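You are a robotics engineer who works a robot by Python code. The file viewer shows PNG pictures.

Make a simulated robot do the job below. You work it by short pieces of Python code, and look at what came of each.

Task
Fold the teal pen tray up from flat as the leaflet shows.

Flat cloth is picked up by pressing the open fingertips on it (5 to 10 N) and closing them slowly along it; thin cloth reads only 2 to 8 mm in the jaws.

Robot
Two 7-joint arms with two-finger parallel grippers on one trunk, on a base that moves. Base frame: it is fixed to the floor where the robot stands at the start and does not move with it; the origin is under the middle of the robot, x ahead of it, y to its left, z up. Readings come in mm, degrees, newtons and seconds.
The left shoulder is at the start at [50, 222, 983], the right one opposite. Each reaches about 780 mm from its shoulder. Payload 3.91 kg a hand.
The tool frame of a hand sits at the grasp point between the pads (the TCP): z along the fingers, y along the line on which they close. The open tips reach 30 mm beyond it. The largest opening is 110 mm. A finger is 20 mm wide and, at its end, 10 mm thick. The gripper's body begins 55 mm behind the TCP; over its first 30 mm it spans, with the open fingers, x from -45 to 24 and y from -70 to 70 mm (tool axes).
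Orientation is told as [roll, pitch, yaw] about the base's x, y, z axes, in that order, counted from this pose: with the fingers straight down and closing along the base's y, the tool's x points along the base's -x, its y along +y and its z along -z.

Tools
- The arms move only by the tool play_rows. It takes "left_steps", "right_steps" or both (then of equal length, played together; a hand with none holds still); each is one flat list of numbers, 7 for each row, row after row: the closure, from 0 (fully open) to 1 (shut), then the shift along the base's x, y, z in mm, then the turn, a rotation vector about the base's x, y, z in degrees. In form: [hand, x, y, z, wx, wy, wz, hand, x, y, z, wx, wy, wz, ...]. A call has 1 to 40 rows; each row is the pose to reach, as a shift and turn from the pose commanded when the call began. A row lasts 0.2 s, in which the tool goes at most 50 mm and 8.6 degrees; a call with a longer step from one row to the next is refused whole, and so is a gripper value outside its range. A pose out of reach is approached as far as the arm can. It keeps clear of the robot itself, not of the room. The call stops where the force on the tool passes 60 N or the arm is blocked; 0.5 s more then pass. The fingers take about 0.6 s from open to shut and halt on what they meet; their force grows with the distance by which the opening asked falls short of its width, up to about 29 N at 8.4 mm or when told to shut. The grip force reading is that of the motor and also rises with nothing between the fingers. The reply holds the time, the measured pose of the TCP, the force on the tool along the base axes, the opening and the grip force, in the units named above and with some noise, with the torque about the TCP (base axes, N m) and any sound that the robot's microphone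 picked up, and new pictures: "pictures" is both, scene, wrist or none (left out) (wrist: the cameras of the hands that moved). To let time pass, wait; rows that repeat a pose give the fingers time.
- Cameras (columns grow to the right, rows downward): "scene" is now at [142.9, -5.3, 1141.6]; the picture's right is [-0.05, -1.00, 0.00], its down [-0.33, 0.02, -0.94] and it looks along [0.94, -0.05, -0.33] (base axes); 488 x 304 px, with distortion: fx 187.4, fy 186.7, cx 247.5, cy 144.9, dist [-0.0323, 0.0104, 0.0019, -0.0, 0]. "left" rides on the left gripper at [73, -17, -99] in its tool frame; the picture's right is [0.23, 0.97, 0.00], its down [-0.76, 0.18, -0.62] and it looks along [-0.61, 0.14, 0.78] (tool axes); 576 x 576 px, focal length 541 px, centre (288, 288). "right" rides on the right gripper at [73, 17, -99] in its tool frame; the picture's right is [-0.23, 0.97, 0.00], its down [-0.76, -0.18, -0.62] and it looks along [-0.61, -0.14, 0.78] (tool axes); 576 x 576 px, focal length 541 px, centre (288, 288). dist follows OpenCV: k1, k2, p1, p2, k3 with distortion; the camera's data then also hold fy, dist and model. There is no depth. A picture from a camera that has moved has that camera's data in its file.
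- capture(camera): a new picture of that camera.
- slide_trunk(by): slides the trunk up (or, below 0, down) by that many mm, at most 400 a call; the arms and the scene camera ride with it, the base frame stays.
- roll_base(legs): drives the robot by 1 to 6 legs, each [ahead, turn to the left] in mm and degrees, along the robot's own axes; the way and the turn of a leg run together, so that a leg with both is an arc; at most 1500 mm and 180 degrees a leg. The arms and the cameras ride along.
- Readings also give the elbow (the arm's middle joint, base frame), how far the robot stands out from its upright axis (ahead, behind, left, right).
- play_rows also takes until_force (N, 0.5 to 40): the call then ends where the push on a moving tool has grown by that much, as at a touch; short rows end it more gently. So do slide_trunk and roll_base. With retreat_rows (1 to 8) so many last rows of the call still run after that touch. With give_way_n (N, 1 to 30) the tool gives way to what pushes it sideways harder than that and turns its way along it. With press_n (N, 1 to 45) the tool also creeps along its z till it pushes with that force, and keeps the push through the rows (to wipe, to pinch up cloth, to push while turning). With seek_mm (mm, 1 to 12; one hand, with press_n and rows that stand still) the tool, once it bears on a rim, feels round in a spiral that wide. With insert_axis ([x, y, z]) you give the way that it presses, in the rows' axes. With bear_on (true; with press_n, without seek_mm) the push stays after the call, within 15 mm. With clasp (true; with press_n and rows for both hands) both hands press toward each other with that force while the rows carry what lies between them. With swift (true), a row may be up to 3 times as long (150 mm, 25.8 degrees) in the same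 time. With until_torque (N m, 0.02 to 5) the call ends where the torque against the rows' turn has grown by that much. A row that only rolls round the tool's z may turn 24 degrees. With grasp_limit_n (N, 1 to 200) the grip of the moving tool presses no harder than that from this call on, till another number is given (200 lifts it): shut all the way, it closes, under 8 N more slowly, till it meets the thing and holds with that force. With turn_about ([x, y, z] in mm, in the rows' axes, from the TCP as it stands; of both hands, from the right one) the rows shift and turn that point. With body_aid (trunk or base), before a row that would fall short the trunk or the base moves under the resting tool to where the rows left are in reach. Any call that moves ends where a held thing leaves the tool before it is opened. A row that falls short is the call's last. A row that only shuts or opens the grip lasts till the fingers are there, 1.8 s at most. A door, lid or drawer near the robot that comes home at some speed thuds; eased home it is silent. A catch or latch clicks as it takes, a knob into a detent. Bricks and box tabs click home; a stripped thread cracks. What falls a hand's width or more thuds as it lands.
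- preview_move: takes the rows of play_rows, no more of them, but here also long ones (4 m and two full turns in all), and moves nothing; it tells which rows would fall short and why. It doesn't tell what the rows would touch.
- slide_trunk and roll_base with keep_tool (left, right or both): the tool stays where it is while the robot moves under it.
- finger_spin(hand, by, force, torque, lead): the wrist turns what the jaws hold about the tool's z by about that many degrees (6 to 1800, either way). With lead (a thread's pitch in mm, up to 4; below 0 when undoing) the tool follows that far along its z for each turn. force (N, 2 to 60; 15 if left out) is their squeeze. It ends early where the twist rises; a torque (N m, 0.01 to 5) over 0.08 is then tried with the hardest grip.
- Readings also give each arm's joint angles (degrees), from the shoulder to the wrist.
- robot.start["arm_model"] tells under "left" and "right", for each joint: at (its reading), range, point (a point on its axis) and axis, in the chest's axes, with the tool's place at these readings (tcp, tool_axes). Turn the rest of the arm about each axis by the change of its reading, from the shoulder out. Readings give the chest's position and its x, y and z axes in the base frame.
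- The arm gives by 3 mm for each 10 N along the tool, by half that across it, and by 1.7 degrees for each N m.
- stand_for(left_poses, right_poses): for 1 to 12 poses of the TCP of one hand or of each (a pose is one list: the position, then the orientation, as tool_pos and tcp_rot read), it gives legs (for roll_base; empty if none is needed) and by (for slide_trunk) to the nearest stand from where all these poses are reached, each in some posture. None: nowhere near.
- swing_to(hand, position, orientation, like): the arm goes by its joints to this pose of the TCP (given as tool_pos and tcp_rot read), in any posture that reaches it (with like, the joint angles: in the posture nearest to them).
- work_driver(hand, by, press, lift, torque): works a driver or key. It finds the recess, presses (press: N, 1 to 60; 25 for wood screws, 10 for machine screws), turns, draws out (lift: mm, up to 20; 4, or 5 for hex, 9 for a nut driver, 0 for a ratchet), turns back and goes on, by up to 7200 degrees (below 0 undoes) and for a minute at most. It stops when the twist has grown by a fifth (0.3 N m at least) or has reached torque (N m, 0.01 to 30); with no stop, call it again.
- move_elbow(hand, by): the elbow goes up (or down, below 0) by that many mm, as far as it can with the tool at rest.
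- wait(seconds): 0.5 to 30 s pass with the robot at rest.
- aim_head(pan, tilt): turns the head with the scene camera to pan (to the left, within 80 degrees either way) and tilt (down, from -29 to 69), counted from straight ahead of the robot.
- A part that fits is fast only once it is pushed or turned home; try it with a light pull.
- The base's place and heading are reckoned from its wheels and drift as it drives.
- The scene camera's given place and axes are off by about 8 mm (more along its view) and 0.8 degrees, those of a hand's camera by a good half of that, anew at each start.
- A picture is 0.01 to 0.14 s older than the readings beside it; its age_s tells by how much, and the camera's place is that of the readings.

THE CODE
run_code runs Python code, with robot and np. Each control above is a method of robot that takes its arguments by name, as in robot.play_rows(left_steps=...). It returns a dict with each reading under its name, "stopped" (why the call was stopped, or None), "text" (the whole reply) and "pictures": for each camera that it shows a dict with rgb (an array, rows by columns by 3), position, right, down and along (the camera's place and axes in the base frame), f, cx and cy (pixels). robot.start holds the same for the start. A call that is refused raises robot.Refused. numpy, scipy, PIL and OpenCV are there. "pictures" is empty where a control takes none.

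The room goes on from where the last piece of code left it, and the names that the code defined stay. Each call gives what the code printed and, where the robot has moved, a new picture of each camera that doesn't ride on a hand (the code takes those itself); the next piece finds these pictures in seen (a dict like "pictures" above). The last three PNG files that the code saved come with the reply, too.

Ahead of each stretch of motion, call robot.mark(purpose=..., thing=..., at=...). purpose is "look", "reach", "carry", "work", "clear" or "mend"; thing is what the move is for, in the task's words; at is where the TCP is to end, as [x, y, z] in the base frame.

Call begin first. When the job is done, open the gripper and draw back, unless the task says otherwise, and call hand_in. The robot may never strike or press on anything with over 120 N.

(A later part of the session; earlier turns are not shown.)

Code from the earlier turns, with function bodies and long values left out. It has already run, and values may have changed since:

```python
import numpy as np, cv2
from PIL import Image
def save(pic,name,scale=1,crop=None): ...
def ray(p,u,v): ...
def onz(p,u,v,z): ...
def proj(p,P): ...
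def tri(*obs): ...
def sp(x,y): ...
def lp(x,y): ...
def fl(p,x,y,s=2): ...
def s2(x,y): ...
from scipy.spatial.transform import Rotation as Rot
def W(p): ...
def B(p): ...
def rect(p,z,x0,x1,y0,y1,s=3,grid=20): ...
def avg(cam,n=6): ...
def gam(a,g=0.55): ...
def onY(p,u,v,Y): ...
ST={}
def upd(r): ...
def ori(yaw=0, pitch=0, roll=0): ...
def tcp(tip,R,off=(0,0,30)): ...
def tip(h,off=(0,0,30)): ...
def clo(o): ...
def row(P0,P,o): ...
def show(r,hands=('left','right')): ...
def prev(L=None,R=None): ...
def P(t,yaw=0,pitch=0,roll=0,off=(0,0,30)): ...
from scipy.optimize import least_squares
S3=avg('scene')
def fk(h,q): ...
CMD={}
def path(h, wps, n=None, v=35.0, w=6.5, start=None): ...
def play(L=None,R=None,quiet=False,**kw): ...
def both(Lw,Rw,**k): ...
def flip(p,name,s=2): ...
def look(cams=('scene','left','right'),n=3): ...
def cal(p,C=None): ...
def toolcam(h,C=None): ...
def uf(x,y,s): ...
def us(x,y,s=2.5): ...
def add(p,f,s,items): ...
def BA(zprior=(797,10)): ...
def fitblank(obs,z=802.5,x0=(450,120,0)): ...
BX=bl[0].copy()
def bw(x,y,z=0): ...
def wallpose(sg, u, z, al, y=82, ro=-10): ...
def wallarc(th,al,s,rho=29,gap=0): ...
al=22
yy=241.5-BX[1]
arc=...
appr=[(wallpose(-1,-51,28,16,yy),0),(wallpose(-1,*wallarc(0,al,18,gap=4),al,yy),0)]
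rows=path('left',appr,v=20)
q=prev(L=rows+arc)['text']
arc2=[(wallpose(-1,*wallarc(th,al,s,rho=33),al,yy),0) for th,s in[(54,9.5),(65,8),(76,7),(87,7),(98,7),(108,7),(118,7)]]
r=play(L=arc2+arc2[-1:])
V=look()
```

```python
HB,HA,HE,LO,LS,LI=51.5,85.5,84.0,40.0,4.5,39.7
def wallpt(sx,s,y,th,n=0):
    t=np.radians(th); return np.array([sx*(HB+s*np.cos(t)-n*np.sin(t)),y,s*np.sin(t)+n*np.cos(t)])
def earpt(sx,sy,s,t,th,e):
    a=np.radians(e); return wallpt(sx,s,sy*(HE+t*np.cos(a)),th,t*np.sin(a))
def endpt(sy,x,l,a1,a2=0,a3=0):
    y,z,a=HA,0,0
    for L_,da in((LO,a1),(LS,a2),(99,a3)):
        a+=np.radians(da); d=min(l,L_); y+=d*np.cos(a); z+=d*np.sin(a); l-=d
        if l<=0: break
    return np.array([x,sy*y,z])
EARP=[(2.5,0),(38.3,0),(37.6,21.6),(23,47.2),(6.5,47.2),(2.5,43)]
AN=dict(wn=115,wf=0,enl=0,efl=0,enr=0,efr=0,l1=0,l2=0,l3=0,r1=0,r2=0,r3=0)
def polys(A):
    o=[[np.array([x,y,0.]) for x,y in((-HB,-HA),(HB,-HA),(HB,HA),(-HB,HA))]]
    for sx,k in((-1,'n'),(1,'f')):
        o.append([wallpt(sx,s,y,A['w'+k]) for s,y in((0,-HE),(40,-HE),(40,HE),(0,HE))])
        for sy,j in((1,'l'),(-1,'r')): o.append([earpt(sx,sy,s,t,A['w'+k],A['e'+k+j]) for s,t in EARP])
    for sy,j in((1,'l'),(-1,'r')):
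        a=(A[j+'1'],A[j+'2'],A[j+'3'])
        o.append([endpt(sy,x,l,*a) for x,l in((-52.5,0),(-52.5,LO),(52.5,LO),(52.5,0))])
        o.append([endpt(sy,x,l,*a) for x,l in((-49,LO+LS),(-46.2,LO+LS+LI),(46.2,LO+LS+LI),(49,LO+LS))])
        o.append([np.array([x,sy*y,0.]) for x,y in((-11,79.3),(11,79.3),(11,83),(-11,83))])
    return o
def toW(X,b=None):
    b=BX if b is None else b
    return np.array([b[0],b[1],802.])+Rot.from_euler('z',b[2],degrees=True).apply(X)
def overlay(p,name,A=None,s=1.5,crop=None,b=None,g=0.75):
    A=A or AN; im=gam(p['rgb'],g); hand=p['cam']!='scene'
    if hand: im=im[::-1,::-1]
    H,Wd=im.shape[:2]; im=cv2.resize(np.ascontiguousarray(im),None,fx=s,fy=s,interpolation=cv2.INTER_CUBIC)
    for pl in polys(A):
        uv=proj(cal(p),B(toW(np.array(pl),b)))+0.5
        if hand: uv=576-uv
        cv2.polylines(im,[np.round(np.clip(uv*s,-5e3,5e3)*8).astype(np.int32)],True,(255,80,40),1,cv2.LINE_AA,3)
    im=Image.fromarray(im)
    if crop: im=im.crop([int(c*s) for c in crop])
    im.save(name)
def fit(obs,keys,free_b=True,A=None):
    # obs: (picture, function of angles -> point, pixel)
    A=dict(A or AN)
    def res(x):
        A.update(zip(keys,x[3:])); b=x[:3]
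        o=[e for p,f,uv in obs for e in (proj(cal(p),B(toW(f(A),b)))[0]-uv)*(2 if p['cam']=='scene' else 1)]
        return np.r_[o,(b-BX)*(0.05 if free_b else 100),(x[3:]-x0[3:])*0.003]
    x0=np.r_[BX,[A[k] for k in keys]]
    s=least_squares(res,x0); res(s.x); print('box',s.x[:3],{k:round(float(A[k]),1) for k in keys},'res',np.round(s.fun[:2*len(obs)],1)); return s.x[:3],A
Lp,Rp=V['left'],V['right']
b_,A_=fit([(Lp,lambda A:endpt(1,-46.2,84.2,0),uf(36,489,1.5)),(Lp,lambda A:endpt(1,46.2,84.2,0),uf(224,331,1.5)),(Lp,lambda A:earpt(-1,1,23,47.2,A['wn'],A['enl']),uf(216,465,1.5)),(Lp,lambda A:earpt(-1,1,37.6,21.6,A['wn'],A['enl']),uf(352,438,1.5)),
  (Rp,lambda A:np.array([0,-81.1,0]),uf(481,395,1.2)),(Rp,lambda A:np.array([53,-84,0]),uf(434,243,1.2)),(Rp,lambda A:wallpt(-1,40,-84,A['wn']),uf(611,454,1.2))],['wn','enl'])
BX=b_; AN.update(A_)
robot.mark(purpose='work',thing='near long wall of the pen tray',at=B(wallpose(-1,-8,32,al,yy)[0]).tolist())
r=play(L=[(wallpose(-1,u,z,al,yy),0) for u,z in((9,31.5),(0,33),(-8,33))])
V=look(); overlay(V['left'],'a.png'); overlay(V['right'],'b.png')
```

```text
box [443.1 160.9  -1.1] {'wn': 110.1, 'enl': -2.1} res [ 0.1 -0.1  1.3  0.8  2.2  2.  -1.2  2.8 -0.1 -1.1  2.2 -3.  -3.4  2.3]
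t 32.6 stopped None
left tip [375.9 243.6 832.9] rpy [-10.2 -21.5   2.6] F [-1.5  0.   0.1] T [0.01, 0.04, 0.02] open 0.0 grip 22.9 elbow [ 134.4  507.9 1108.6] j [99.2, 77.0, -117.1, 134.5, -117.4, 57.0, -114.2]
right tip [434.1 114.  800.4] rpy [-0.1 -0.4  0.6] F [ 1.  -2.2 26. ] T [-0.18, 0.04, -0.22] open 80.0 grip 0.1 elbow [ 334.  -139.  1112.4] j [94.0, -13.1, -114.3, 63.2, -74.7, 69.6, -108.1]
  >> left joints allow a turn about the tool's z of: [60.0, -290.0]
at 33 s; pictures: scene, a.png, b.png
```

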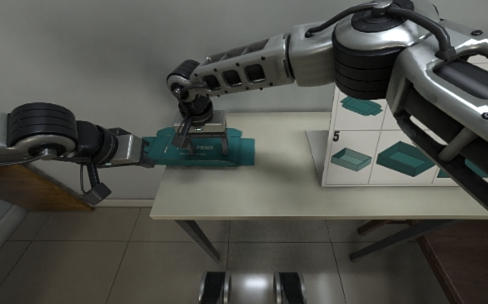

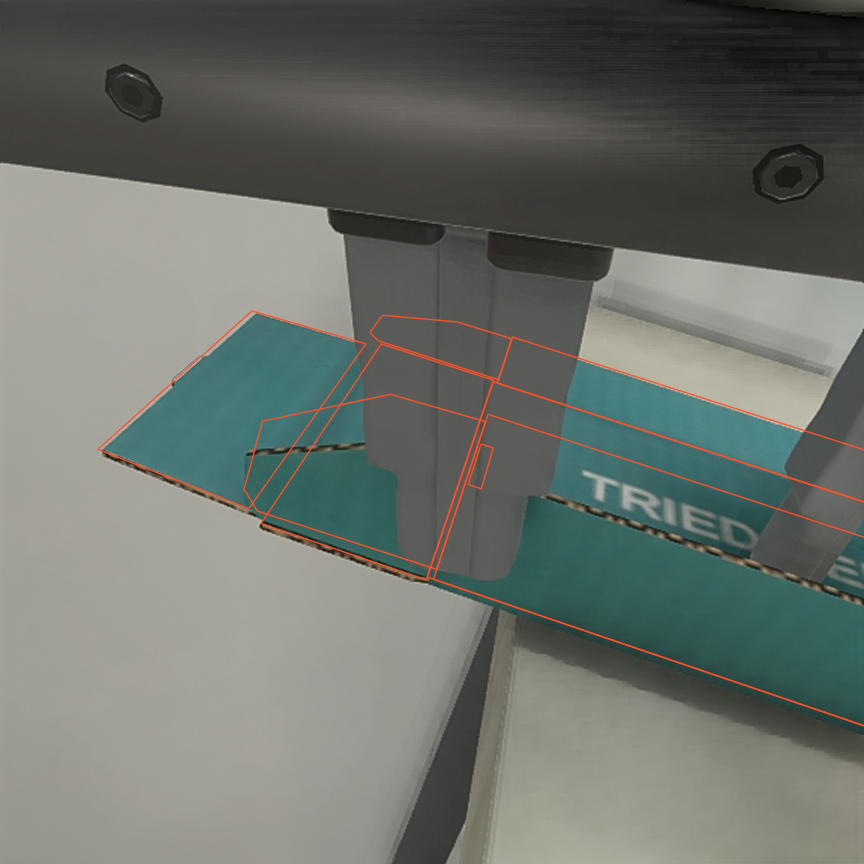

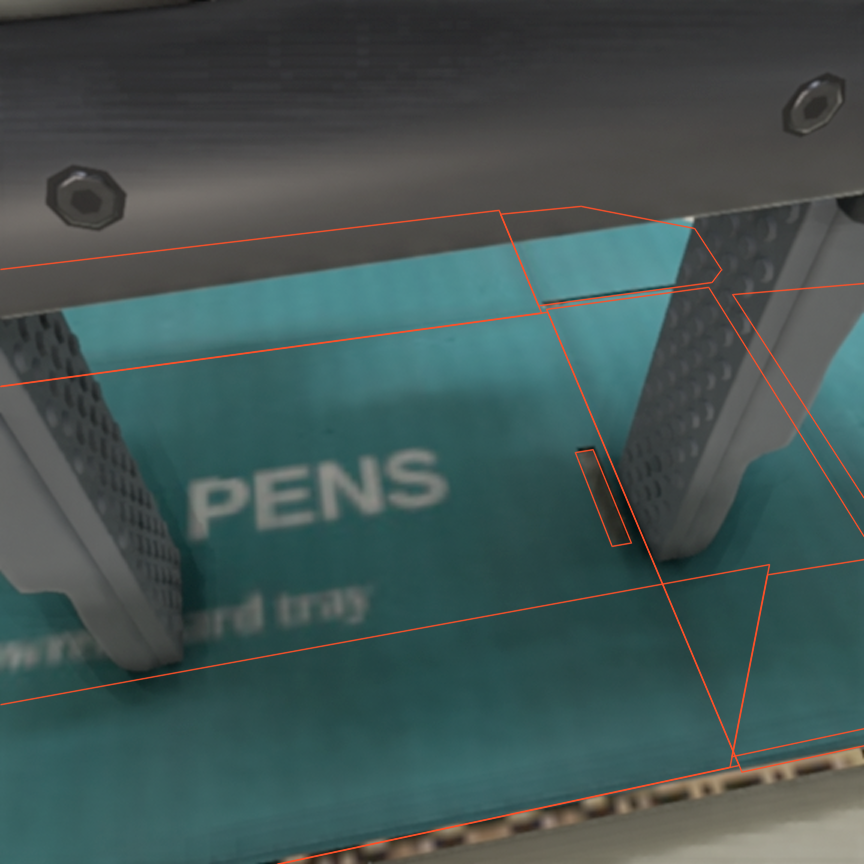

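```python
r=upd(robot.wait(seconds=1.5)); show(r); print(r['text'])
Lp,Rp=V['left'],V['right']
b_,A_=fit([(Lp,lambda A:endpt(1,-46.2,84.2,0),uf(104,451,1.5)),(Lp,lambda A:endpt(1,46.2,84.2,0),uf(255,313,1.5)),(Lp,lambda A:earpt(-1,1,23,47.2,A['wn'],0),uf(248,453,1.5)),
  (Rp,lambda A:np.array([0,-81.1,0]),uf(602,494,1.5)),(Rp,lambda A:np.array([53,-84,0]),uf(543,303,1.5))],['wn'])
```

```text
t 34.1 stopped None
left tip [376.  243.5 833. ] rpy [-10.2 -21.5   2.6] F [-1.1  0.1 -0.2] T [-0.01, 0.05, 0.03] open 0.0 grip 22.7 elbow [ 134.4  507.9 1108.6] j [99.2, 77.0, -117.1, 134.5, -117.4, 57.0, -114.2]
right tip [434.1 114.  800.4] rpy [-0.1 -0.4  0.6] F [-0.3 -2.4 25.4] T [-0.21, 0.05, -0.21] open 80.0 grip 0.1 elbow [ 334.  -139.  1112.4] j [94.0, -13.1, -114.3, 63.2, -74.7, 69.6, -108.1]
time: 34.1
left_tool_pos: [665.5, 81.5, 860.5]
left_tcp_rot: [-10.2, -21.5, 11.8]
left_wrist_force: [-1.1, -0.1, -0.2]
left_mean force: [-0.79, -0.28, -0.1]
left_wrist_torque: [-0.02, 0.05, 0.03]
left_opening: 0.0
left_gripper_force: 22.7
left_joint angles: [99.2, 77.0, -117.1, 134.5, -117.4, 57.0, -114.2]
left_elbow: [396.5, 300.9, 1108.6]
right_tool_pos: [755.1, -40.0, 830.4]
right_tcp_rot: [-0.1, -0.4, 9.8]
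right_wrist_force: [0.1, -2.4, 25.4]
right_mean force: [0.89, -1.82, 24.59]
right_still pressing with: 24
right_wrist_torque: [-0.22, 0.02, -0.21]
right_opening: 80.0
right_gripper_force: 0.1
right_joint angles: [94.0, -13.1, -114.3, 63.2, -74.7, 69.6, -108.1]
right_elbow: [696.9, -305.8, 1112.4]
trunk travel left (down, up): [-346.0, 137.0]
robot x, y, heading: [342.2, -218.7, 9.4]
stands out: [480.0, 293.0, 573.0, 293.0]
chest position: [342.2, -223.0, 1105.3]
chest axes: [[0.9876, 0.1568, 0.0018], [-0.1568, 0.9876, 0.0006], [-0.0017, -0.0009, 1.0]]
head pan, tilt: [-0.1, 50.0]
box [443.7 159.6  -0.9] {'wn': 74.0} res [ 0.7 -0.   0.4  1.   1.7  1.  -2.8  2.4  0.3 -1.3]
at 34 s; pictures: scene
```

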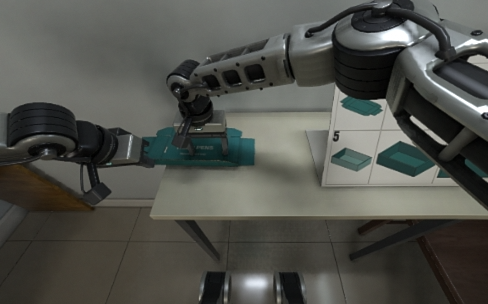

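```python
BX=b_; AN.update(A_); CMD['left']=None
arc3=[(wallpose(-1,*wallarc(th,al,0,rho=33.5),al,yy),0) for th in(88,103,117,129,137,141,141)]
robot.mark(purpose='work',thing='near long wall of the pen tray',at=B(arc3[-1][0][0]).tolist())
r=play(L=arc3+arc3[-1:]); print(tip('left',(-10,0,30)),r['left_mean force'] if 'left_mean force' in r else '')
V1=look(('left','right'),2)
back=[(wallpose(-1,*wallarc(th,al,0,rho=ro),al,yy),0) for th,ro in((128,35),(112,36),(97,38),(86,44),(88,53))]
robot.mark(purpose='reach',thing='far long wall of the pen tray',at=B(back[-1][0][0]).tolist())
r=play(L=back)
V=look(); AN['wn']=141; overlay(V1['right'],'c.png'); AN['wn']=85; overlay(V['left'],'a.png'); overlay(V['right'],'b.png')
```

```text
t 35.8 stopped None
left tip [409.5 241.8 821.5] rpy [-10.3 -22.2   3.1] F [-1.3 -0.9  1.8] T [-0.01, -0.02, -0.06] open 0.0 grip 22.9 elbow [ 162.3  496.8 1113.9] j [99.8, 71.0, -119.5, 127.5, -117.1, 53.0, -113.6]
right tip [434.  114.1 800.4] rpy [-0.1 -0.4  0.6] F [ 1.7 -1.7 25. ] T [-0.18, 0.02, -0.22] open 80.0 grip 0.0 elbow [ 334.  -139.  1112.4] j [94.1, -13.1, -114.2, 63.2, -74.6, 69.7, -108.0]
  >> left joints allow a turn about the tool's z of: [60.0, -290.0]
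[418.7 242.3 825.2] [-0.47, -1.06, 2.61]
t 37.2 stopped None
left tip [382.5 243.7 851.8] rpy [-10.2 -22.3   3.1] F [ 0.6  0.3 -0.3] T [-0.03, 0.01, -0.03] open 0.0 grip 22.7 elbow [ 135.   509.8 1112. ] j [103.4, 76.9, -117.0, 135.0, -114.0, 59.0, -114.5]
right tip [434.  114.1 800.4] rpy [-0.1 -0.4  0.6] F [ 0.8 -2.6 24.6] T [-0.2, 0.06, -0.18] open 80.0 grip 0.1 elbow [ 334.  -139.  1112.4] j [94.1, -13.1, -114.2, 63.3, -74.6, 69.7, -108.1]
  >> left joints allow a turn about the tool's z of: [60.0, -290.0]
at 37 s; pictures: scene, c.png, a.png, b.png
```

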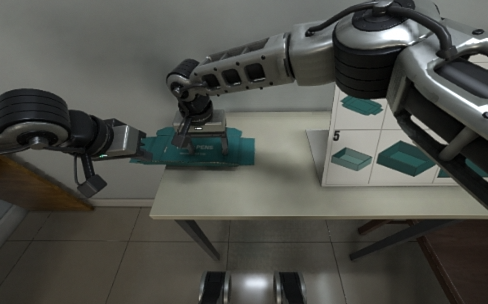

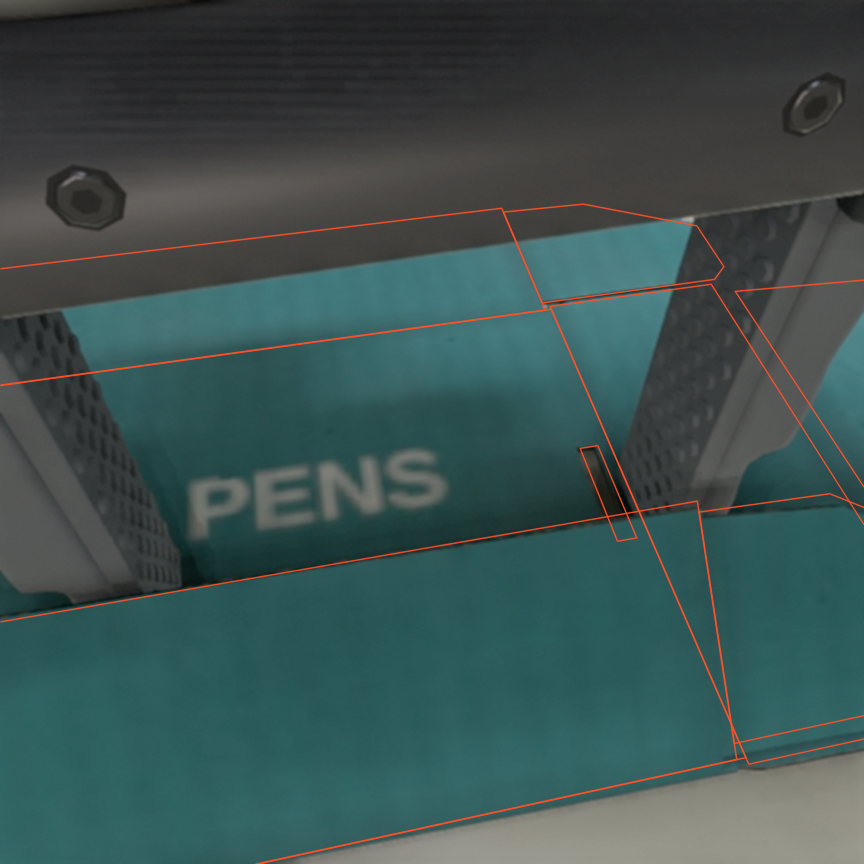

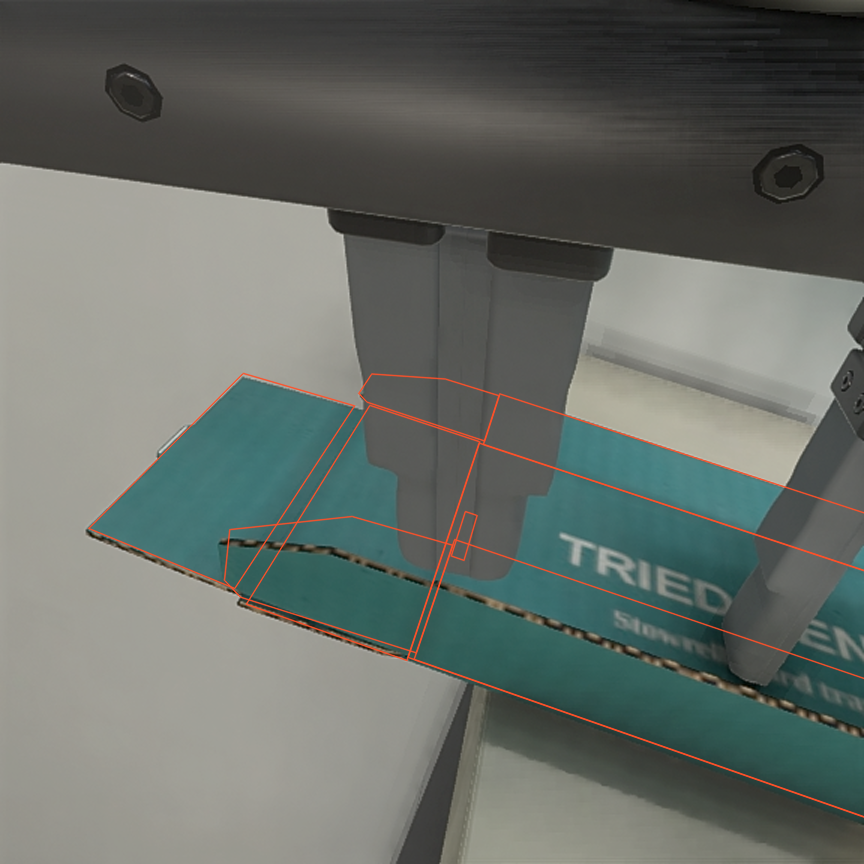

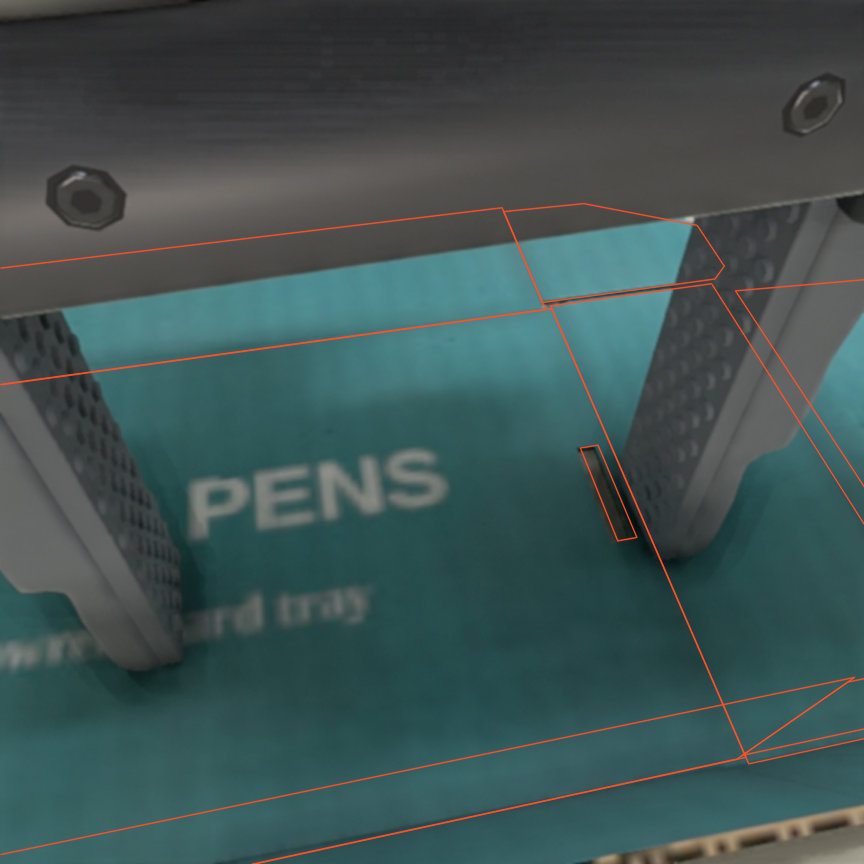

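```python
Lp,Rp=V['left'],V['right']
b_,A_=fit([(Lp,lambda A:endpt(1,-46.2,84.2,0),uf(88,530,1.5)),(Lp,lambda A:endpt(1,46.2,84.2,0),uf(243,377,1.5)),(Lp,lambda A:earpt(-1,1,23,47.2,A['wn'],0),uf(220,542,1.5)),(Lp,lambda A:earpt(-1,1,37.6,21.6,A['wn'],0),uf(330,549,1.5)),
  (Rp,lambda A:np.array([0,-81.1,0]),uf(602,494,1.5)),(Rp,lambda A:np.array([53,-84,0]),uf(543,303,1.5))],['wn'])
r=upd(robot.wait(seconds=3))
V2=look(('left',)); overlay(V2['left'],'a.png',A=A_,b=b_)
```

```text
box [443.5 160.1  -0.9] {'wn': 69.7} res [ 1.1  1.9  0.9  3.1  1.5 -1.2 -2.3  0.1 -1.9  1.3  0.8 -1.9]
at 40 s; pictures: scene, a.png
```

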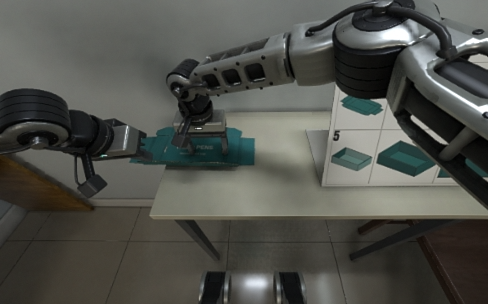

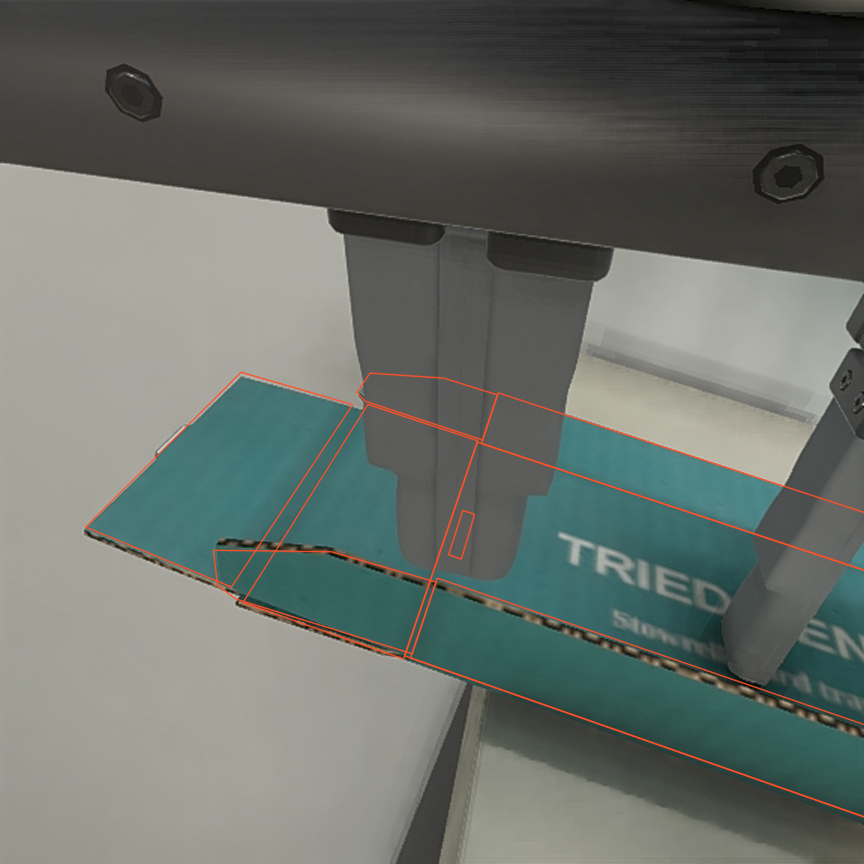

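```python
BX=b_; AN.update(A_); CMD['left']=None
yy=241.5-BX[1]
for al in(20,18,16,14):
    appr=[(P(bw(30,yy,38),pitch=-3,roll=-10),0),(wallpose(1,-52,22,al-3,yy),0),(wallpose(1,*wallarc(0,al,18,gap=4),al,yy),0)]
    rows=path('left',appr,v=30)
    arc=[(wallpose(1,*wallarc(th,al,s,rho=33),al,yy-d),0) for th,s,d in[(0,17,0),(6,15.5,0),(14,14,0),(23,13,0),(33,11.5,1),(44,10,3),(56,9,5),(69,8,6),(82,0,6),(95,0,6),(108,0,6),(121,0,6),(134,0,6),(146,0,6),(156,0,6),(162,0,6)]]
    q=prev(L=rows+arc)['text']; print(al,len(rows),q)
    if 'every' in q: break
if 'every' in q:
    robot.mark(purpose='reach',thing='far long wall of the pen tray',at=B(appr[-1][0][0]).tolist())
    r=play(L=rows); print(tip('left',(10,0,30)),appr[-1][0][0]+appr[-1][0][1]@[10,0,30])
    V=look(); overlay(V['left'],'a.png')
```

```text
20 11 left hand would fall short: row 9, 10, 11, 12, 13 (row 9: joint 7 at its end (1 is at the shoulder); short by 7.0 mm and 1.0 degrees; another posture of the arm reaches the last pose; with body_aid the robot looks for a place from which the rows are in reach)
18 11 left hand would fall short: row 10, 11 (row 10: joint 7 at its end (1 is at the shoulder); short by 9.0 mm and 1.0 degrees; another posture of the arm reaches the last pose; with body_aid the robot looks for a place from which the rows are in reach)
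16 11 every row is in reach
t 42.6 stopped stopped in row 9 (left hand): the arm was blocked (hand on something outside); the commanded pose is now the measured one
left tip [534.6 238.  832.2] rpy [-10.9  10.4  -2.6] F [-0.7 -0.1 -0.6] T [-0.01, 0.03, 0.02] open 0.0 grip 22.9 elbow [ 310.4  363.4 1103.6] j [91.2, 32.4, -107.8, 55.6, -65.4, 83.1, -162.1]
right tip [432.1 114.7 802.2] rpy [-0.1 -0.5  0.8] F [-1.1  0.2  1.8] T [0.03, -0.0, 0.02] open 80.0 grip 0.1 elbow [ 336.  -138.3 1118.9] j [93.7, -13.0, -114.4, 63.2, -74.9, 69.4, -108.2]
  >> left joints allow a turn about the tool's z of: [10.0, -340.0]
  >> the left wrist leant on something, up to 52 N
  >> hardest press of base, trunk or arm so far: 34 N
  >> stops so far: 1
  >> stopped in row 9 (left hand): the arm was blocked (hand on something outside); the commanded pose is now the measured one
[524.8 238.5 834. ] [535.4 240.  784.7]
at 43 s; hardest press of base, trunk or arm so far: 34 N; pictures: scene, a.png
```

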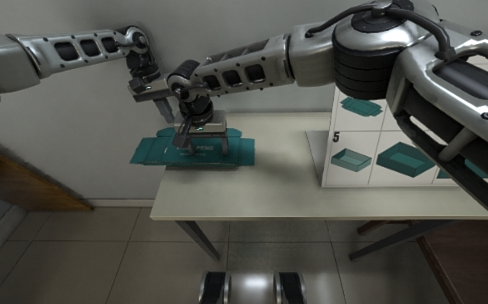

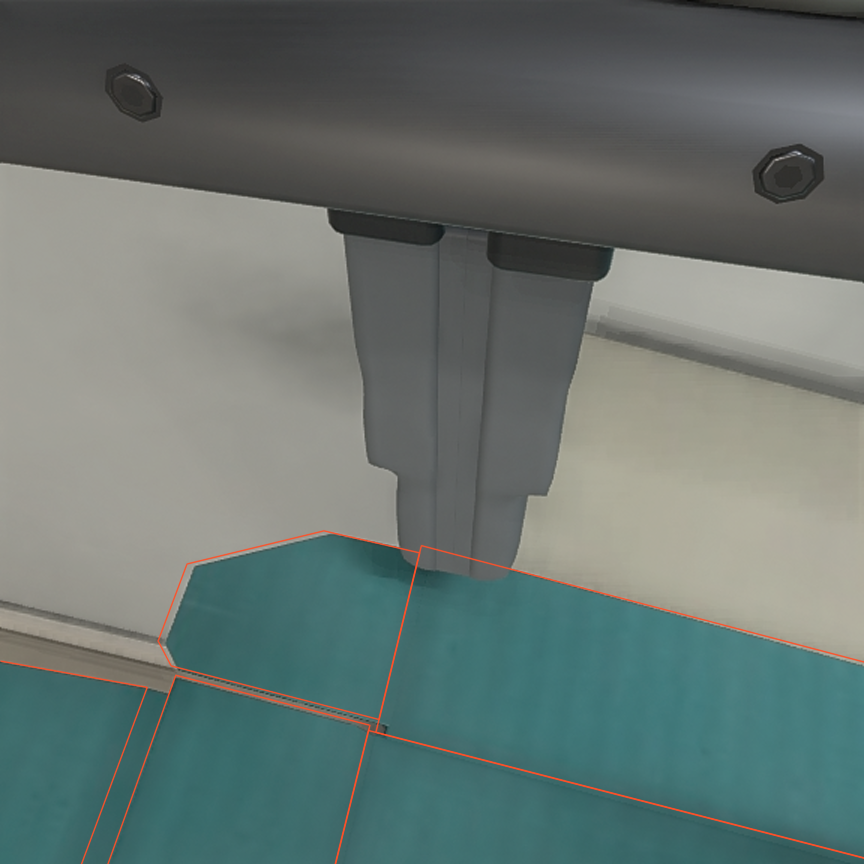

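```python
def links(h,r=None):
    r=r or ST['r']; pts,T,A=fk(h,r[h+'_joint angles']); Cx=np.array(r['chest axes']).T; c=np.array(r['chest position'])
    return W(pts@Cx.T+c),W(Cx@T+c)
print(links('left')[0][5],links('left')[1],ST['left'][0])
Sx=cal(S3)
for x,y in((806,465),(1219,466),(764,324)): print(W(onz(Sx,*us(x,y),801.5)))
for x,y in((853,112),(835,240)): print(onY(Sx,*us(x,y),-178))
print('wall foot',[W(onz(Sx,*us(x,y),0)) for x,y in((240,523),(380,522))])
```

```text
[ 576.2  278.1 1043.8] [541.  243.8 860.2] [540.2 243.5 861.2]
[ 333.  -170.8  801.5]
[ 332.5 -567.3  801.5]
[ 521.1 -165.2  801.5]
[ 509.3 -178.  1054. ]
[ 459.8 -178.   968.2]
wall foot [array([ 565. , 1041.7,    0. ]), array([572.2, 659.4,   0. ])]
at 43 s; hardest press of base, trunk or arm so far: 34 N; pictures: none, as the robot has not moved
```

```python
def handpts(h,Pp,o):
    t,R=Pp; pts=[]
    for x in(-45,24):
        for y in(-max(57,o/2+16),max(57,o/2+16)):
            for z in(-55,-100): pts.append((x,y,z,0))
    pts+=[(73,17 if h=='right' else -17,-99,0),(80,17 if h=='right' else -17,-110,24),(0,0,-140,42),(0,0,-190,48)]
    pts=np.array(pts,float); return t+pts[:,:3]@R.T,pts[:,3]
def clear(h,rows):
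    wall=1e9;leaf=1e9;low=1e9; el=W(ST['r'][h+'_elbow'])
    for Pp,o in rows:
        X,rad=handpts(h,Pp,o)
        w=X[-1]; X=np.vstack([X]+[w+(el-w)*f for f in(.2,.4,.6,.8)]); rad=np.r_[rad,[45]*4]
        wall=min(wall,(612-X[:,0]-rad).min()); low=min(low,(X[:,2]-rad).min()-801)
        dy=X[:,1]+165; dn=(333+(X[:,2]-801)*0.55-X[:,0])/1.14; dz=X[:,2]-1075
        leaf=min(leaf,(np.sqrt(np.maximum(dy,0)**2+np.maximum(dn,0)**2+np.maximum(dz,0)**2)-rad).min())
    return 'clear: wall %.0f leaflet %.0f body over table %.0f'%(wall,leaf,low)
def check(L=None,R=None):
    if L and R:
        n=max(len(L),len(R)); L=list(L)+[L[-1]]*(n-len(L)); R=list(R)+[R[-1]]*(n-len(R))
    q=prev(L,R)['text']; print(q[:300])
    for h,X in(('left',L),('right',R)):
        if X: print(h,len(X),'rows',clear(h,X))
    return 'every row' in q
CMD['left']=CMD['right']=None
Rr=[(P((x,114.5,z),yaw=0.5),80) for x,z in((433,807),(441,810),(455,810),(468,810),(473,808),(473,804.5))]
Lr=path('left',[(P((492,241,838),pitch=-13,roll=-10),0)],n=6)
drag=[(P((473-102*f,114.5,802),yaw=0.5),80) for f in(.25,.5,.75,1)]
ok=check(Lr,Rr+drag)
if ok:
    robot.mark(purpose='mend',thing='teal pen tray blank, too near the wall',at=B(Rr[-1][0][0]).tolist())
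    r=play(Lr,Rr,quiet=True)
    r=play(R=[(CMD['right'],80)]*2,press_n=12,bear_on=True)
    t0=tip('right'); Pg=P((t0[0]-70,t0[1],t0[2]),yaw=0.5)
    robot.mark(purpose='carry',thing='teal pen tray blank',at=B(Pg[0]).tolist())
    r=play(R=path('right',[(Pg,80)],v=10),press_n=12,bear_on=True)
    V=look(); overlay(V['left'],'a.png'); overlay(V['right'],'b.png')
```

```text
every row is in reach
left 10 rows clear: wall -7 leaflet 361 body over table 95
right 10 rows clear: wall 91 leaflet 98 body over table 86
t 45.6 stopped None
left tip [493.5 241.1 836.8] rpy [-10.2  12.8  -2.3] F [ 0.1  0.1 -0.1] T [0.04, -0.01, 0.03] open 0.0 grip 22.5 elbow [ 290.4  396.7 1116.6] j [93.6, 40.1, -108.4, 70.8, -66.8, 82.8, -154.6]
right tip [477.2 113.8 802.5] rpy [0.  0.  0.3] F [-2.8 -1.9 13.8] T [-0.09, 0.08, -0.03] open 80.0 grip 0.0 elbow [ 327.4 -120.8 1098.8] j [90.1, -16.8, -113.3, 47.1, -73.6, 73.3, -119.0]
  >> right joints allow a turn about the tool's z of: [290.0, -50.0]
  >> hardest press of base, trunk or arm so far: 34 N
  >> stops so far: 1
t 48.1 stopped None
left tip [493.1 240.9 837. ] rpy [-10.2  12.9  -2.3] F [ 0.2 -0.1 -0.4] T [0.0, -0.06, 0.03] open 0.0 grip 22.6 elbow [ 288.7  398.3 1112.6] j [93.6, 40.1, -108.4, 70.8, -66.8, 82.9, -154.5]
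right tip [409.9 113.4 801.8] rpy [ 0.1 -0.4  0.3] F [ 4.8 -0.6 15.3] T [0.27, -0.13, -0.09] open 80.0 grip 0.0 elbow [ 337.4 -146.9 1123.8] j [95.0, -11.6, -113.9, 70.6, -76.7, 68.4, -101.8]
  >> right joints allow a turn about the tool's z of: [280.0, -70.0]
  >> hardest press of base, trunk or arm so far: 34 N
  >> stops so far: 1
at 48 s; hardest press of base, trunk or arm so far: 34 N; pictures: scene, a.png, b.png
```

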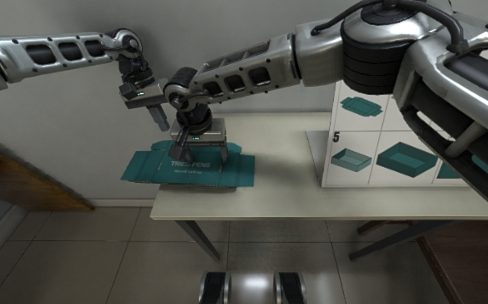

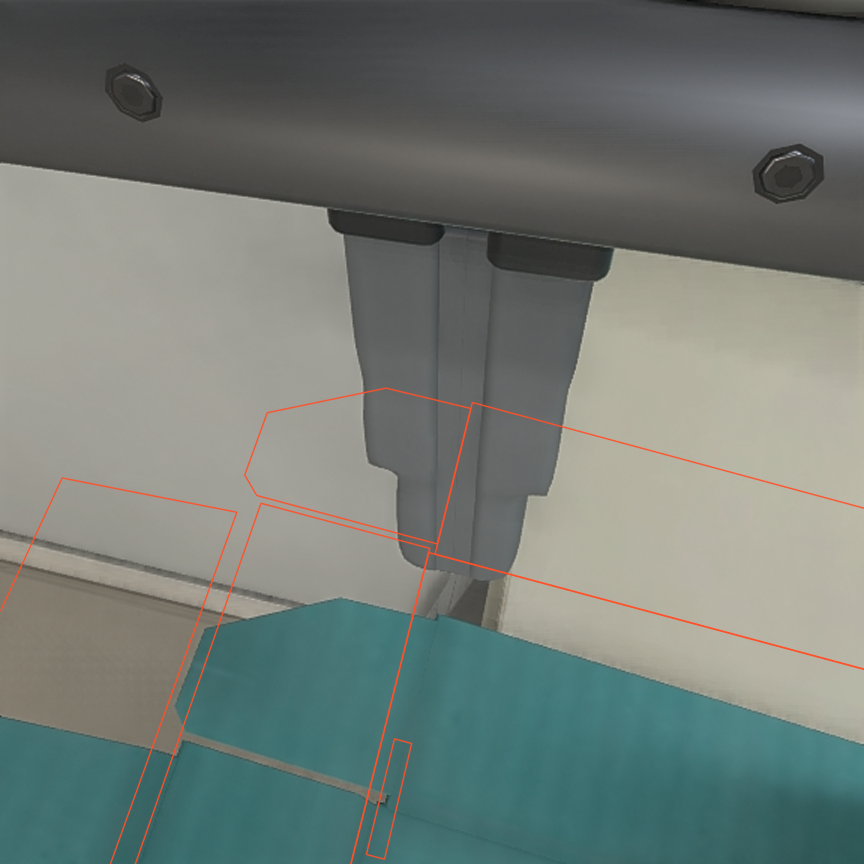

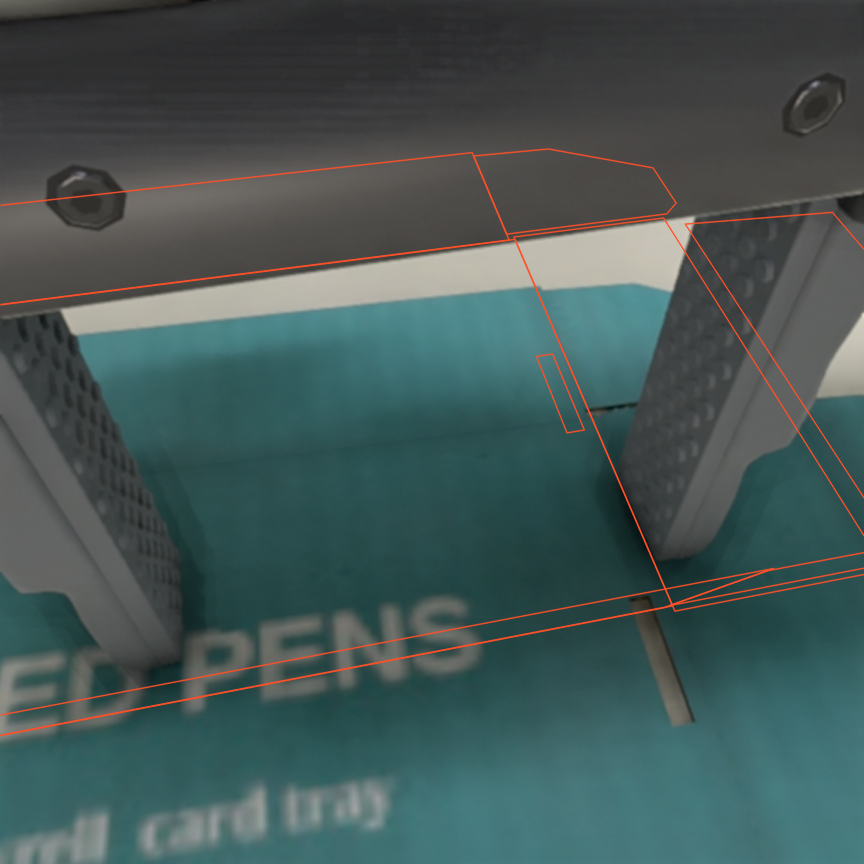

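```python
Lp,Rp=V['left'],V['right']
b_,A_=fit([(Lp,lambda A:wallpt(1,40,84,0),uf(438,615,1.5)),(Lp,lambda A:earpt(1,1,23,47.2,0,0),uf(205,629,1.5)),(Lp,lambda A:earpt(1,1,37.6,21.6,0,0),uf(342,598,1.5)),(Lp,lambda A:np.array([53,84,0]),uf(387,799,1.5)),
  (Rp,lambda A:np.array([0,-81.1,0]),uf(662,661,1.5)),(Rp,lambda A:np.array([53,-84,0]),uf(591,412,1.5)),(Rp,lambda A:wallpt(1,40,-84,0),uf(540,286,1.5))],[])
BX=b_
print(W(onz(cal(Lp),*uf(503,630,1.5),801.5)),W(onz(cal(Lp),*uf(508,578,1.5),801.5)))
```

```text
box [386.7 161.2  -3.2] {} res [ 1.4 -0.2  0.9  1.7  1.6  0.8  1.7  0.4 -2.3  2.9 -0.2 -0.9 -3.3 -3.1]
[483.4 224.5 801.5] [495.2 225.5 801.5]
at 48 s; hardest press of base, trunk or arm so far: 34 N; pictures: none, as the robot has not moved
```

```python
CMD['left']=CMD['right']=None
t0=tip('right'); g=bw(-1,-60); 
Rr=[(P((t0[0]+(g[0]-t0[0])*f,t0[1]+(g[1]-t0[1])*f,z),yaw=0.3-2.5*f),80) for f,z in((0,809),(0.1,813),(0.45,813),(0.85,812),(1,809),(1,805))]
al=16; yy=242-BX[1]+3
Lr=path('left',[(wallpose(1,-50,20,al-1,yy),0)],n=6)
if check(Lr,Rr):
    robot.mark(purpose='reach',thing='far long wall of the pen tray',at=B(Lr[-1][0][0]).tolist())
    r=play(Lr,Rr,quiet=True)
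    r=play(R=[(CMD['right'],80)]*3,press_n=22,bear_on=True)
    V=look(); overlay(V['left'],'a.png'); overlay(V['right'],'b.png')
```

```text
every row is in reach
left 6 rows clear: wall 5 leaflet 357 body over table 78
right 6 rows clear: wall 154 leaflet 106 body over table 89
t 50.9 stopped None
left tip [502.5 238.3 820.4] rpy [-11.1  14.1  -5.9] F [-0.1 -1.   0. ] T [0.03, -0.0, -0.02] open 0.0 grip 22.9 elbow [ 301.1  380.9 1103.7] j [90.4, 36.1, -107.8, 63.3, -66.1, 84.1, -161.1]
right tip [379.4 102.1 801. ] rpy [ 0.   0.3 -1.8] F [-2.8 -4.  23.7] T [-0.17, 0.06, 0.0] open 80.0 grip 0.0 elbow [ 338.  -159.5 1134.5] j [96.7, -8.7, -114.4, 80.4, -78.0, 66.5, -93.3]
  >> right joints allow a turn about the tool's z of: [260.0, -80.0]
  >> hardest press of base, trunk or arm so far: 34 N
  >> stops so far: 1
at 51 s; hardest press of base, trunk or arm so far: 34 N; pictures: scene, a.png, b.png
```

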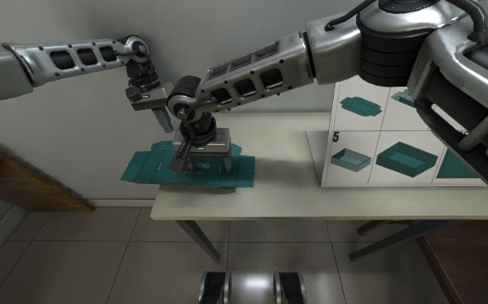

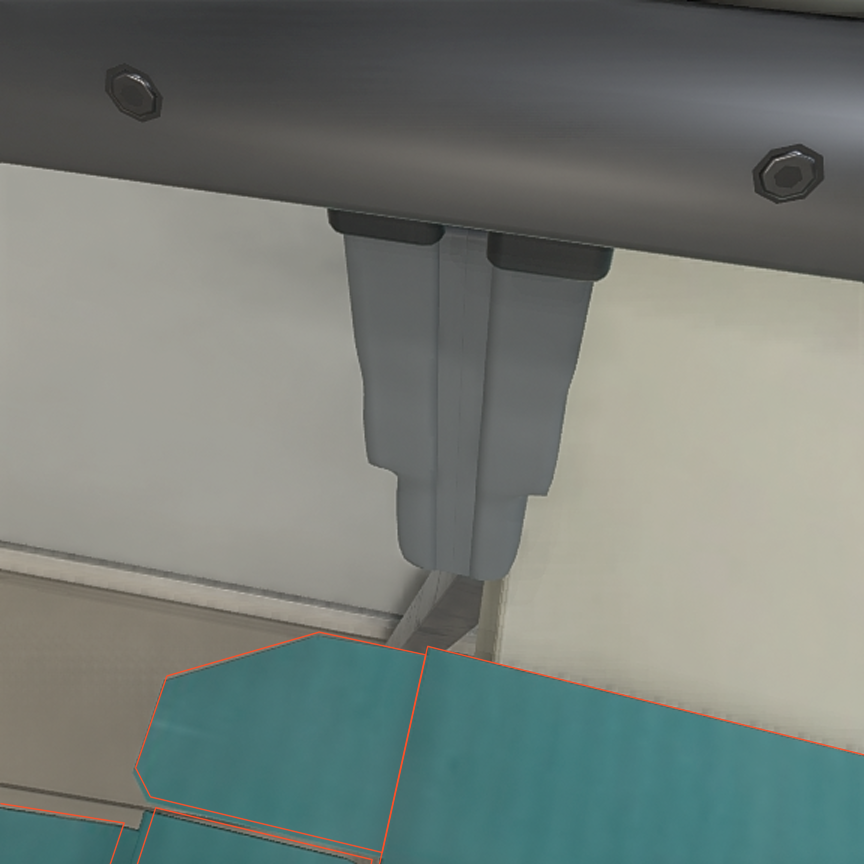

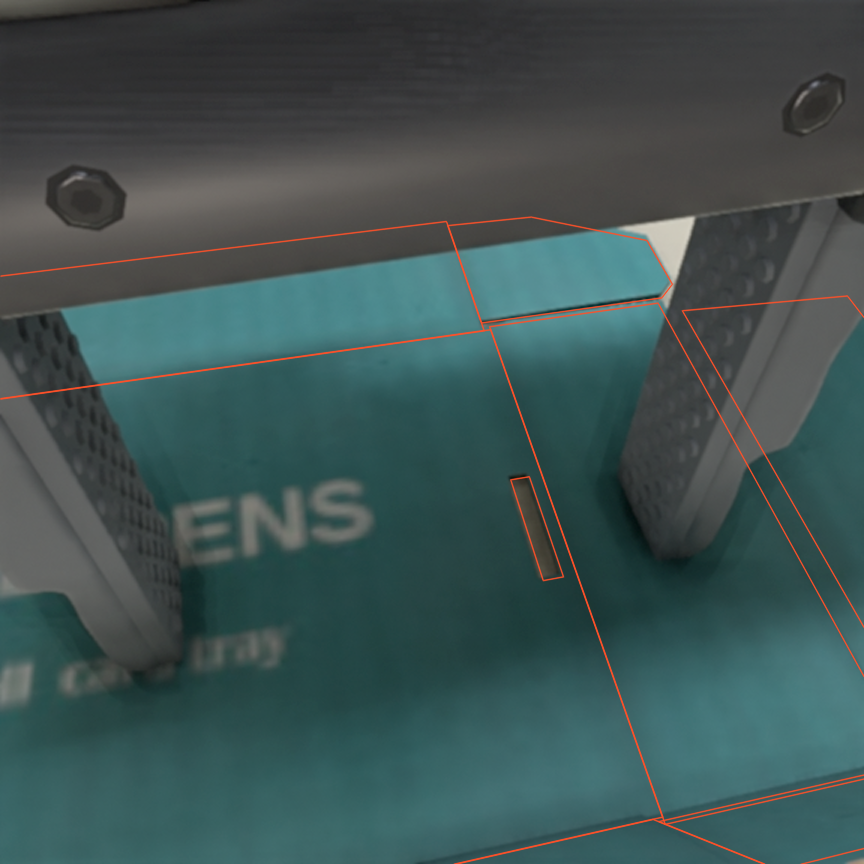

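```python
CMD['left']=None; yy=84
down=[(wallpose(1,u,z,al,yy),0) for u,z in((-47.5,9),(-44,-3),(-40.5,-14),wallarc(0,al,18,gap=2.5))]
arc=[(wallpose(1,*wallarc(th,al,s,rho=33.5),al,yy-d),0) for th,s,d in[(0,17,0),(6,15.5,0),(14,14,0),(23,13,0),(33,11.5,1),(44,10,3),(56,9,5),(69,8,7),(82,0,7),(95,0,7),(108,0,7),(121,0,7),(134,0,7),(146,0,7),(156,0,7),(163,0,7),(163,0,7)]]
print([np.round(p[0]+p[1]@[10,0,30]).tolist() for p,o in down+arc[:7]])
if check(down+arc):
    robot.mark(purpose='work',thing='far long wall of the pen tray',at=B(arc[-1][0][0]).tolist())
    r=play(L=down+arc[:6])
    V=look(('left','right'),2); AN['wf']=44; overlay(V['left'],'a.png'); overlay(V['right'],'b.png')
```

```text
[[490.0, 239.0, 811.0], [487.0, 240.0, 799.0], [483.0, 240.0, 788.0], [480.0, 240.0, 785.0], [478.0, 240.0, 786.0], [478.0, 240.0, 791.0], [478.0, 240.0, 798.0], [476.0, 240.0, 805.0], [473.0, 239.0, 813.0], [469.0, 238.0, 820.0], [462.0, 236.0, 827.0]]
every row is in reach
left 21 rows clear: wall 3 leaflet 352 body over table 39
t 53.3 stopped None
left tip [478.4 237.7 815.7] rpy [-10.9  15.1  -6.1] F [ 0.   4.  -4.5] T [0.1, -0.05, -0.06] open 0.0 grip 22.8 elbow [ 289.8  396.  1107.1] j [92.2, 39.5, -110.3, 71.1, -65.6, 82.6, -157.9]
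right tip [379.5 102.1 801.1] rpy [ 0.1  0.3 -2.2] F [-2.2 -5.  23. ] T [-0.09, 0.02, -0.12] open 80.0 grip 0.0 elbow [ 337.9 -159.4 1130.9] j [97.1, -8.4, -114.1, 80.7, -77.7, 66.6, -93.0]
  >> left joints allow a turn about the tool's z of: [10.0, -340.0]
  >> hardest press of base, trunk or arm so far: 34 N
  >> stops so far: 1
at 53 s; hardest press of base, trunk or arm so far: 34 N; pictures: scene, a.png, b.png
```

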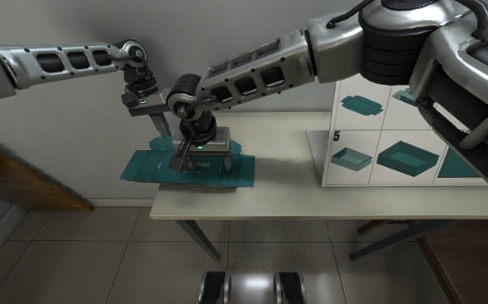

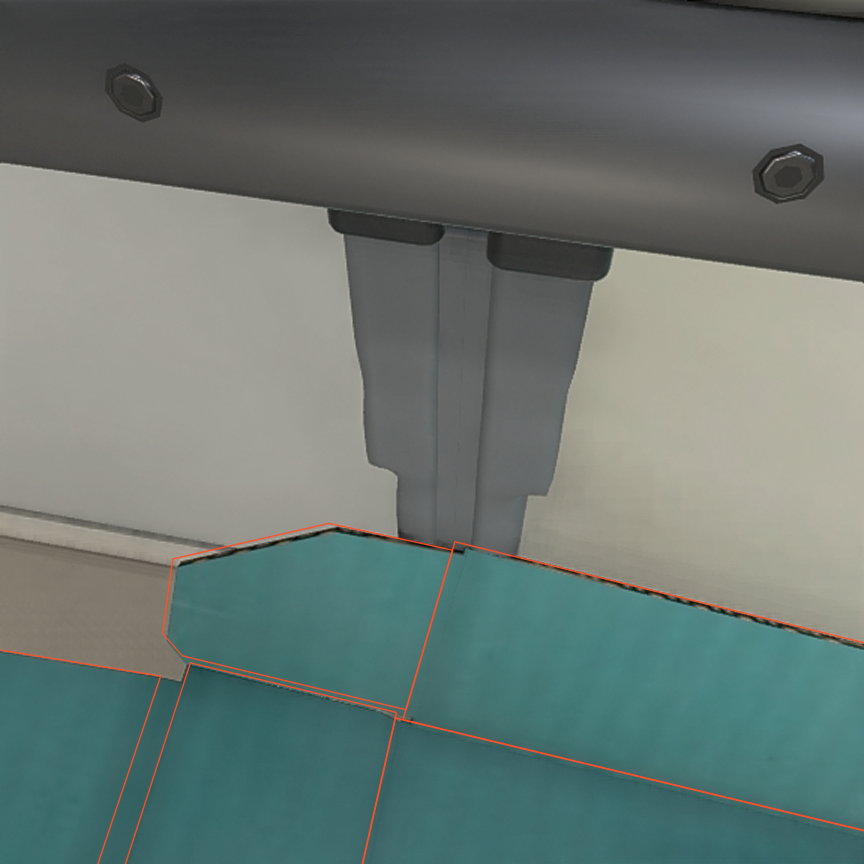

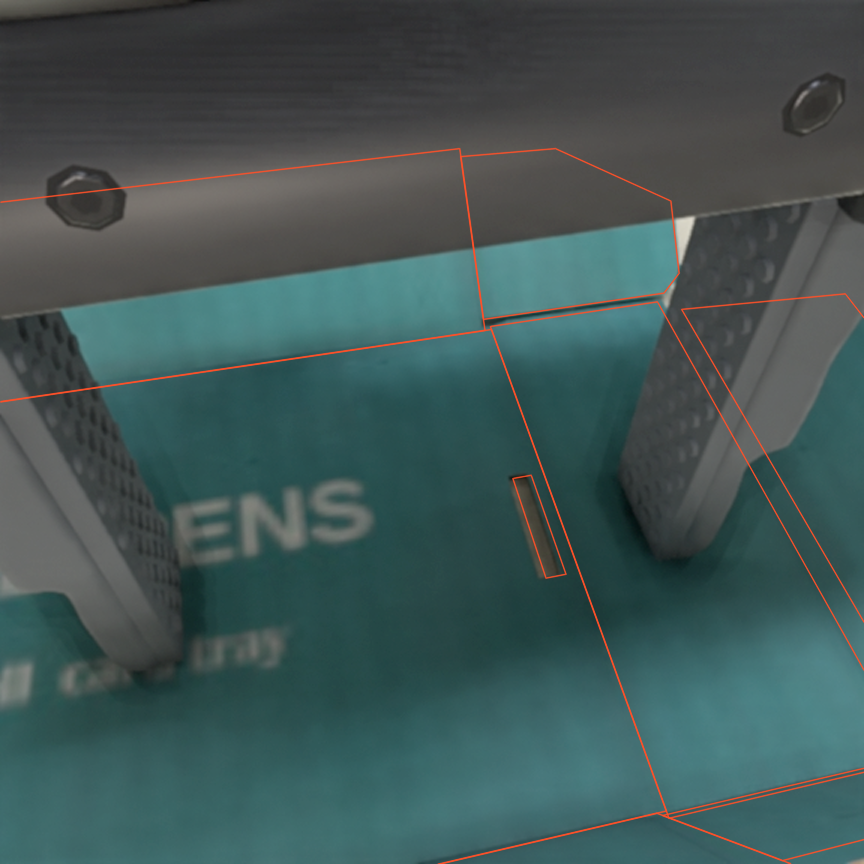

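```python
arcb=[(wallpose(1,*wallarc(th,al,s,rho=33.5),al,yy-2),0) for th,s in[(56,9),(69,8),(82,0),(95,0),(108,0),(121,0),(134,0),(146,0),(156,0),(163,0),(163,0)]]
r=play(L=arcb+arcb[-1:]); print(tip('left',(10,0,30)),r.get('left_mean force'))
V1=look(('left','right'),2); AN['wf']=163; overlay(V1['left'],'a.png'); overlay(V1['right'],'b.png')
```

```text
t 55.8 stopped None
left tip [424.2 239.7 818.6] rpy [-11.2  14.9  -6.1] F [ 4.4  2.1 17.9] T [0.14, 0.13, -0.06] open 0.0 grip 22.5 elbow [ 256.5  433.9 1110.8] j [94.0, 49.2, -110.7, 88.8, -69.0, 79.5, -150.1]
right tip [379.5 102.2 801. ] rpy [ 0.1  0.1 -1.9] F [-1.4 -2.2 22. ] T [-0.18, -0.01, -0.01] open 80.1 grip 0.0 elbow [ 339.8 -161.3 1133. ] j [97.0, -8.7, -114.1, 80.4, -77.8, 66.7, -93.3]
  >> left joints allow a turn about the tool's z of: [20.0, -330.0]
  >> hardest press of base, trunk or arm so far: 34 N
  >> stops so far: 1
[414.6 240.8 821.1] [5.89, 3.38, 17.51]
at 57 s; hardest press of base, trunk or arm so far: 34 N; pictures: scene, a.png, b.png
```

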